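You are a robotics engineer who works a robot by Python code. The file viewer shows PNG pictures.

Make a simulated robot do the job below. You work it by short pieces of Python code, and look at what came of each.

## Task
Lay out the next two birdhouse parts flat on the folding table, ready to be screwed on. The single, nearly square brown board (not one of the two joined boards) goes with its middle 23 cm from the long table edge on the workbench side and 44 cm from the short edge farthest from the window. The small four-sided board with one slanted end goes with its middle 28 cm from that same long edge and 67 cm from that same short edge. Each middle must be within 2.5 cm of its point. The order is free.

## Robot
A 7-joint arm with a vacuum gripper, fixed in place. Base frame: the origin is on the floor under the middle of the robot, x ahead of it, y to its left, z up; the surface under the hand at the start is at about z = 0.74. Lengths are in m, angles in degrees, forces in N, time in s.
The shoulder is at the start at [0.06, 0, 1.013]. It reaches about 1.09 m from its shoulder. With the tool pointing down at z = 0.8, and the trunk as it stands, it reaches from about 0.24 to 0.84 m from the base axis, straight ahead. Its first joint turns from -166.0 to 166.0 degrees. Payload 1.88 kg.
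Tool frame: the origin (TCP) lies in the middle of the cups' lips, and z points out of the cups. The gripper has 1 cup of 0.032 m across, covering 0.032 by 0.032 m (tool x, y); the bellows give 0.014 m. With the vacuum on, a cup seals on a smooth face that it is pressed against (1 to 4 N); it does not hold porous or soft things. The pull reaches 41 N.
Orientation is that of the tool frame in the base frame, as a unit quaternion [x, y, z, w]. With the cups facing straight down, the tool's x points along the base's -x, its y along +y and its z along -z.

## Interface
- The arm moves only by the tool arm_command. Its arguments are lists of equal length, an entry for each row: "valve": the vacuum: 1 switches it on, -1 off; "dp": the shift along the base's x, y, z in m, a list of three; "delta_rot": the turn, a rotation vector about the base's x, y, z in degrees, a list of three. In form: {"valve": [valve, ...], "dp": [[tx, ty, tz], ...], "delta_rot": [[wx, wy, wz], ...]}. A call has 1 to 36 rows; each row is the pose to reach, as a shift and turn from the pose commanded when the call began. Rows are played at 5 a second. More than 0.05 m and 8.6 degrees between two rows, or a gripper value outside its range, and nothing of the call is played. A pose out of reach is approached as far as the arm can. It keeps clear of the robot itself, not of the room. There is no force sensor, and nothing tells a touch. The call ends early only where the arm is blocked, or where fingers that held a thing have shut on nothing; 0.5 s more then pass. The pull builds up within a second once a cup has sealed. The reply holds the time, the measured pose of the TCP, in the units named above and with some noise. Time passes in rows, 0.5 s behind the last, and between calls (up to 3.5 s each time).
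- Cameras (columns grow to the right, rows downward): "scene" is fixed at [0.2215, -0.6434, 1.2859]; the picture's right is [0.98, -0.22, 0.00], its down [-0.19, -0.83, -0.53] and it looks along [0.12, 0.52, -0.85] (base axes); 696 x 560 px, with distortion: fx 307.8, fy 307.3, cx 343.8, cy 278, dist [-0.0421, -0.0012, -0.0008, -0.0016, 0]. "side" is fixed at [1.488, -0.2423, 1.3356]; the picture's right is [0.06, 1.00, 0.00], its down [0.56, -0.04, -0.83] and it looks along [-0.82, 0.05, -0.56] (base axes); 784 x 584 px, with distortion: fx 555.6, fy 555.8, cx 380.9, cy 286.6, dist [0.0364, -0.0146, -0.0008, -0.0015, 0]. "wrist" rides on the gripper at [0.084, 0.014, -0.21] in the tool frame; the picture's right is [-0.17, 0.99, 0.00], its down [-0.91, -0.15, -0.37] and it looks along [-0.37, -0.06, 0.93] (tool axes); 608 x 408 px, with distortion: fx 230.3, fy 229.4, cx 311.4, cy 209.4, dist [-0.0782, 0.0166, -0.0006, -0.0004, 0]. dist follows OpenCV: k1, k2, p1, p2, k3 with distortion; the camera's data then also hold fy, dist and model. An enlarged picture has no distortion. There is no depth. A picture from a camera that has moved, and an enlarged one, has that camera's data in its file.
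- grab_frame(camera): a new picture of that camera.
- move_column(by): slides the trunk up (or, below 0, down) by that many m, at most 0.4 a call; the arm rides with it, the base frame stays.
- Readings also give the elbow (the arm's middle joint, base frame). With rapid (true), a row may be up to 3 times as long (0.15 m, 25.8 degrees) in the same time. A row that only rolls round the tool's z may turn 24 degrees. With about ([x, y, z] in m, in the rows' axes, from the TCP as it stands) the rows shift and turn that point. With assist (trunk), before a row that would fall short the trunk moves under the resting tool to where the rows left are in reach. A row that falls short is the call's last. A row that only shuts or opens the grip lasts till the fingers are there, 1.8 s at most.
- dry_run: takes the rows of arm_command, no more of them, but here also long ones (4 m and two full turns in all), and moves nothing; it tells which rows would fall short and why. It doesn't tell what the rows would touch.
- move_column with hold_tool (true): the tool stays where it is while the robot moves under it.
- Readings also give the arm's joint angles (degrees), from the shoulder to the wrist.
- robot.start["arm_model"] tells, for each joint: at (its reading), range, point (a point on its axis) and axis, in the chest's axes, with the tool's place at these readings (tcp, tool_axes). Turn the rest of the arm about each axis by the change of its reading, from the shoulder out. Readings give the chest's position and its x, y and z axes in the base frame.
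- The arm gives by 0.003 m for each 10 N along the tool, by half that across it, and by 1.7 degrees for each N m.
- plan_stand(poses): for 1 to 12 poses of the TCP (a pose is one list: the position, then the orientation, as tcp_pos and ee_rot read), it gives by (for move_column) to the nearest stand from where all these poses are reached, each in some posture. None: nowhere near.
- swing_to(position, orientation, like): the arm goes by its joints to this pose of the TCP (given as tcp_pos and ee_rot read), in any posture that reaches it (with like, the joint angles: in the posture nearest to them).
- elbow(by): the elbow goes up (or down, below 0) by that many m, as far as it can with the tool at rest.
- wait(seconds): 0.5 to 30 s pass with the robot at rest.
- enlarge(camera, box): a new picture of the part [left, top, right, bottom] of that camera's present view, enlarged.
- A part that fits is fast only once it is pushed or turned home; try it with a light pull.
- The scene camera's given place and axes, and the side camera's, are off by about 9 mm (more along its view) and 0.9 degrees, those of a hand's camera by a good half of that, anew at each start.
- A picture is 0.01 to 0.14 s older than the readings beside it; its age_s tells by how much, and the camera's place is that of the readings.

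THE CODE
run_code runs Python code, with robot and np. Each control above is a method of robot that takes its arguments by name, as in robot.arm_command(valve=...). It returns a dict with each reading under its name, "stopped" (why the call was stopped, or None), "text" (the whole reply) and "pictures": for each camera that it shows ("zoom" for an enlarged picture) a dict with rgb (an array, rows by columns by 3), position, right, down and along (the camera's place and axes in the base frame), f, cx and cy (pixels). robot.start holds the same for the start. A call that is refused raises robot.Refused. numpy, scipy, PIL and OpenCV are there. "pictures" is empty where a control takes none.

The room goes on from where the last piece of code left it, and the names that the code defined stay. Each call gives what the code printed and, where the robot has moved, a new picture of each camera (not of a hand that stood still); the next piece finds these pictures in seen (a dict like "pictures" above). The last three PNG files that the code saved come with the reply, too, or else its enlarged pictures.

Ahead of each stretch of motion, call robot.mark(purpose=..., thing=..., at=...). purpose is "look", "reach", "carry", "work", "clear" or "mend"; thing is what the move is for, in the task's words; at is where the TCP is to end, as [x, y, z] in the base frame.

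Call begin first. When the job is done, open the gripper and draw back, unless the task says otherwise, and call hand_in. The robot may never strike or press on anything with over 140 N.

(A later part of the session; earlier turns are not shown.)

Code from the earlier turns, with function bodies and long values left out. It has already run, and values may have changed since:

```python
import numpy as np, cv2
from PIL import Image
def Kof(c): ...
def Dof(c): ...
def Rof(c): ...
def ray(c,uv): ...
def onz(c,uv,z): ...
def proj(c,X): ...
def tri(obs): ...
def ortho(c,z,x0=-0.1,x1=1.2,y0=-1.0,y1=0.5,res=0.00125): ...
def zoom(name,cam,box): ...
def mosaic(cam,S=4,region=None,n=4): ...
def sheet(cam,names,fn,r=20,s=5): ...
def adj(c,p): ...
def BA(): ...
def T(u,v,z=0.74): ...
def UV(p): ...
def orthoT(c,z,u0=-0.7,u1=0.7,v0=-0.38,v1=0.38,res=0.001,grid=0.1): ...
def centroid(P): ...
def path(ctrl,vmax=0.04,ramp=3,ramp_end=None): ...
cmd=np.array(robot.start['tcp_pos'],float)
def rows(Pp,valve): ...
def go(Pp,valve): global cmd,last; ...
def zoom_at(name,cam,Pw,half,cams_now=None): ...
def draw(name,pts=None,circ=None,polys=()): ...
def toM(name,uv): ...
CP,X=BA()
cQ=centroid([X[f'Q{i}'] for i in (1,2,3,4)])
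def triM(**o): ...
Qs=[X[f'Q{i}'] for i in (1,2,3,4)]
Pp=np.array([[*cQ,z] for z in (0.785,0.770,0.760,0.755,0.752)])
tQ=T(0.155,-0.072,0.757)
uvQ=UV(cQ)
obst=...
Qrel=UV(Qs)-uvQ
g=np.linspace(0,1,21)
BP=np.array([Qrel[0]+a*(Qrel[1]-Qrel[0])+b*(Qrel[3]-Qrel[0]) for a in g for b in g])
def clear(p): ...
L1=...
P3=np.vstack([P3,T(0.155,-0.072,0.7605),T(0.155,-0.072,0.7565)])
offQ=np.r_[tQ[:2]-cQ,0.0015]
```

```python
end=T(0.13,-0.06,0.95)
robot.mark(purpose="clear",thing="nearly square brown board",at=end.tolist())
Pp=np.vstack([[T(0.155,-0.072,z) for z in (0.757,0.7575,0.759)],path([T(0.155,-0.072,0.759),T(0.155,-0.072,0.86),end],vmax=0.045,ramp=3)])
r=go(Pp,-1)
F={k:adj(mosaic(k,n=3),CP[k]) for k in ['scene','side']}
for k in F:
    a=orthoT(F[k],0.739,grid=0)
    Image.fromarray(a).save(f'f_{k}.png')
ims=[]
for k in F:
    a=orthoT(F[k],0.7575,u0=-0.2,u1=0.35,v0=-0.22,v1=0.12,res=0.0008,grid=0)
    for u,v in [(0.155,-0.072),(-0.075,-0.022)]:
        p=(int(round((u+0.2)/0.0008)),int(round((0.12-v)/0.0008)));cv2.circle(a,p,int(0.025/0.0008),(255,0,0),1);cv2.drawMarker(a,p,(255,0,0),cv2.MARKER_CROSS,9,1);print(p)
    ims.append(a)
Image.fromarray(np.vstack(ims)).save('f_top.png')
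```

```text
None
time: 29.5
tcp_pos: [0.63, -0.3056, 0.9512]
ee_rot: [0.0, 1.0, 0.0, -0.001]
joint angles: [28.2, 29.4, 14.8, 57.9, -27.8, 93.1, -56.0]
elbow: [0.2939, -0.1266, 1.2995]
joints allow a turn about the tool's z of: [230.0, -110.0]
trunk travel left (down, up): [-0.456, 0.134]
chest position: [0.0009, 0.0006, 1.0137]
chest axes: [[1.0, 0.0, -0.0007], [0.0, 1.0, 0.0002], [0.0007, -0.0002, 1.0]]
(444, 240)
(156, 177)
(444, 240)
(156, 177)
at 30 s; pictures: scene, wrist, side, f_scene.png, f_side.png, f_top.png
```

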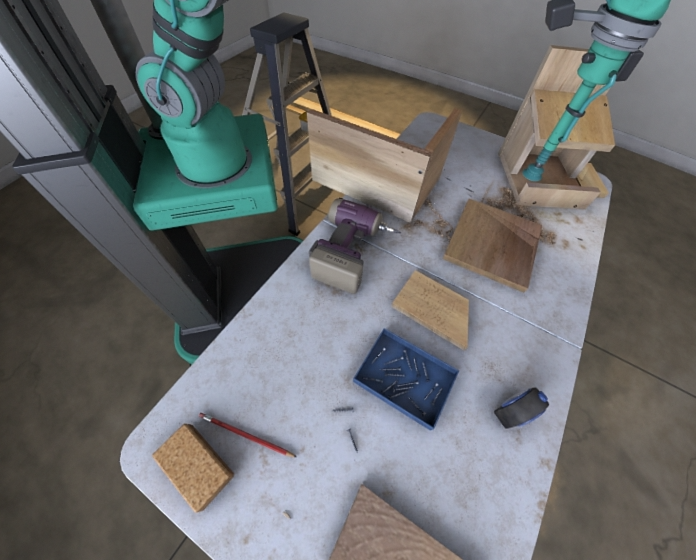

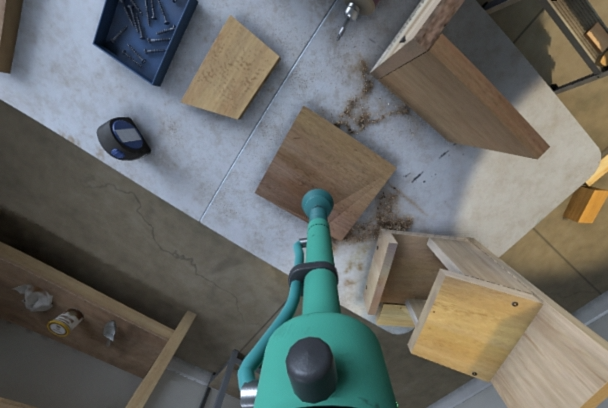

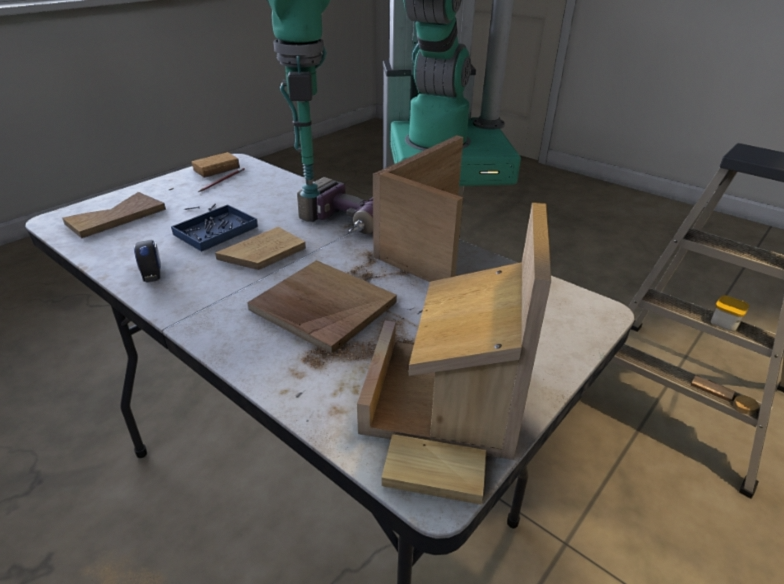

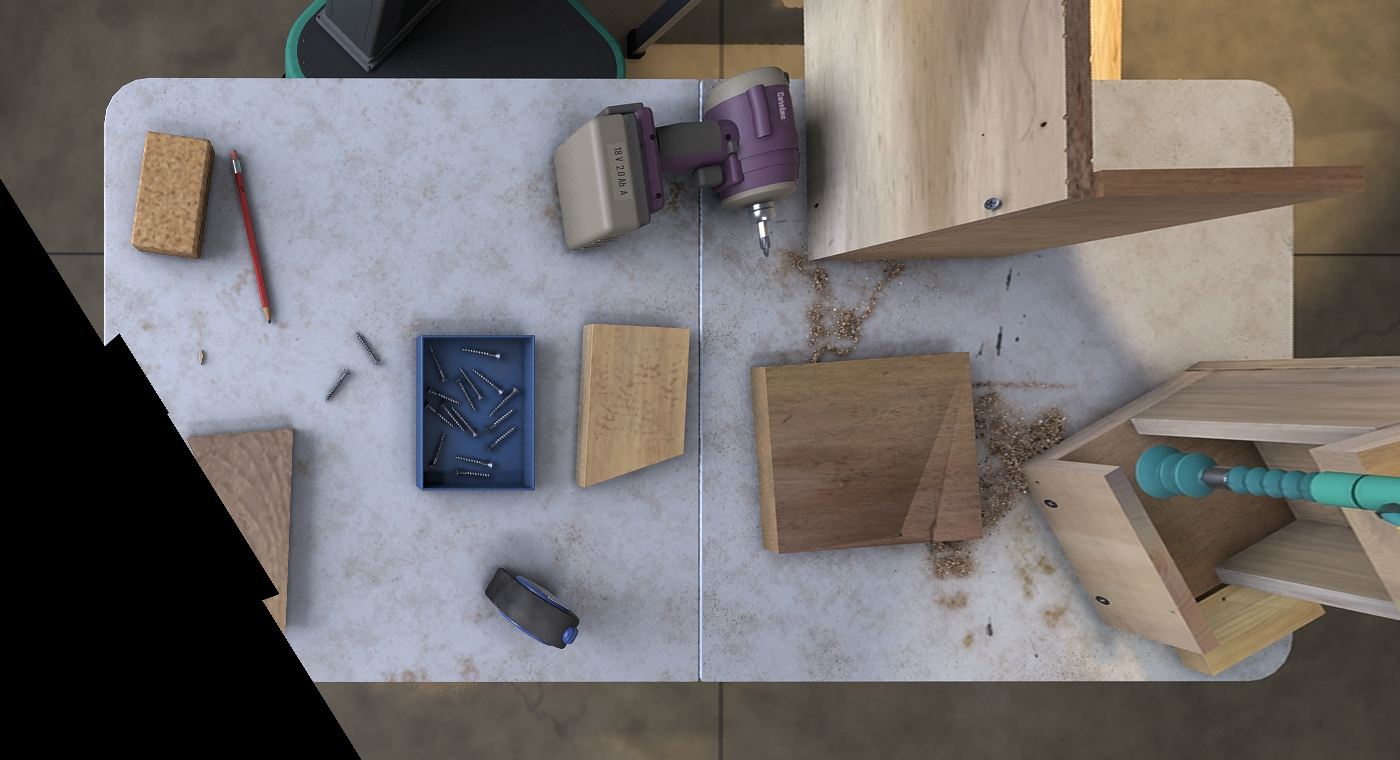

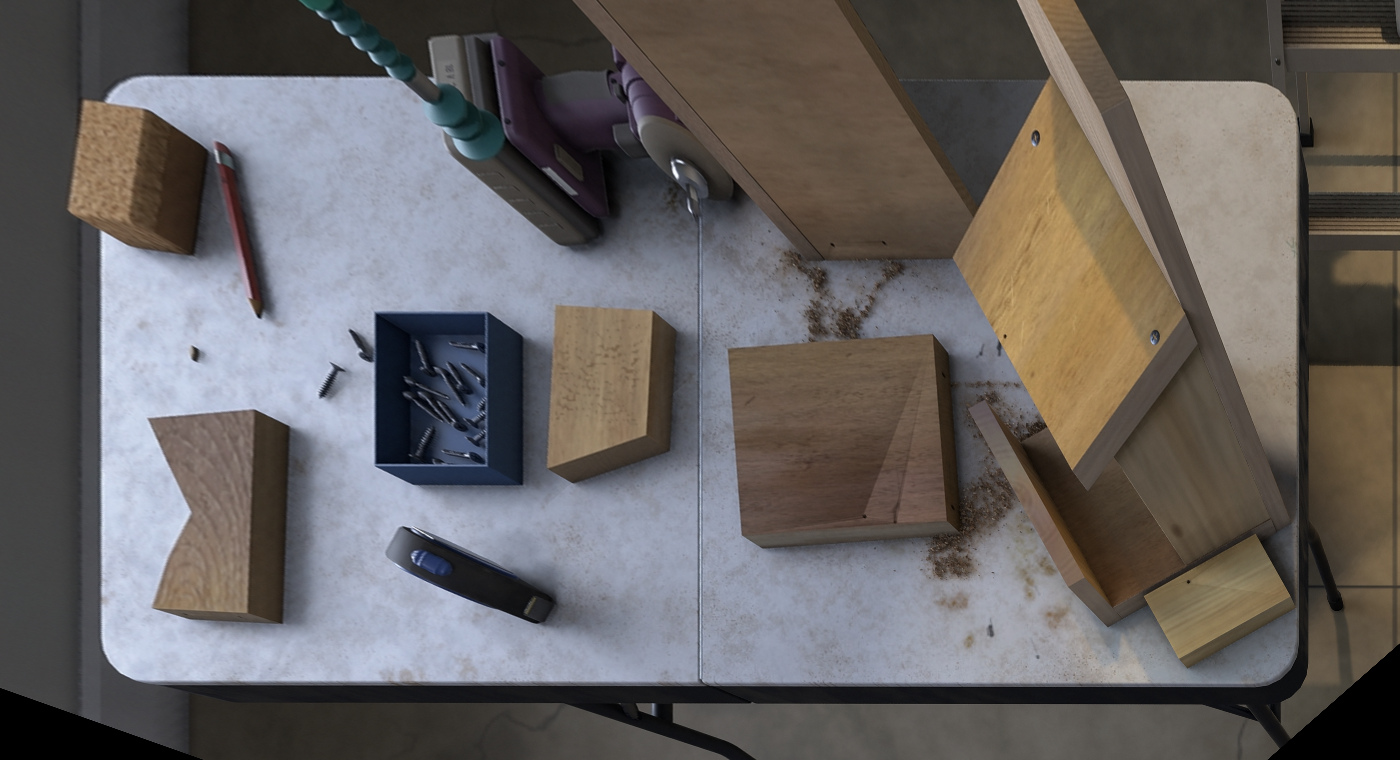

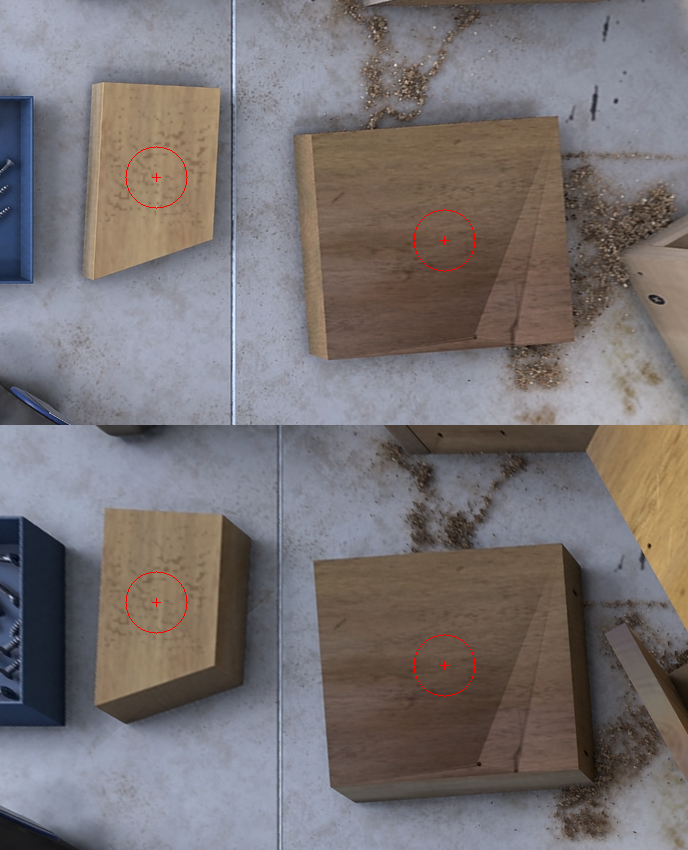

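Request:
hand_in()

```text
Handed in.
```

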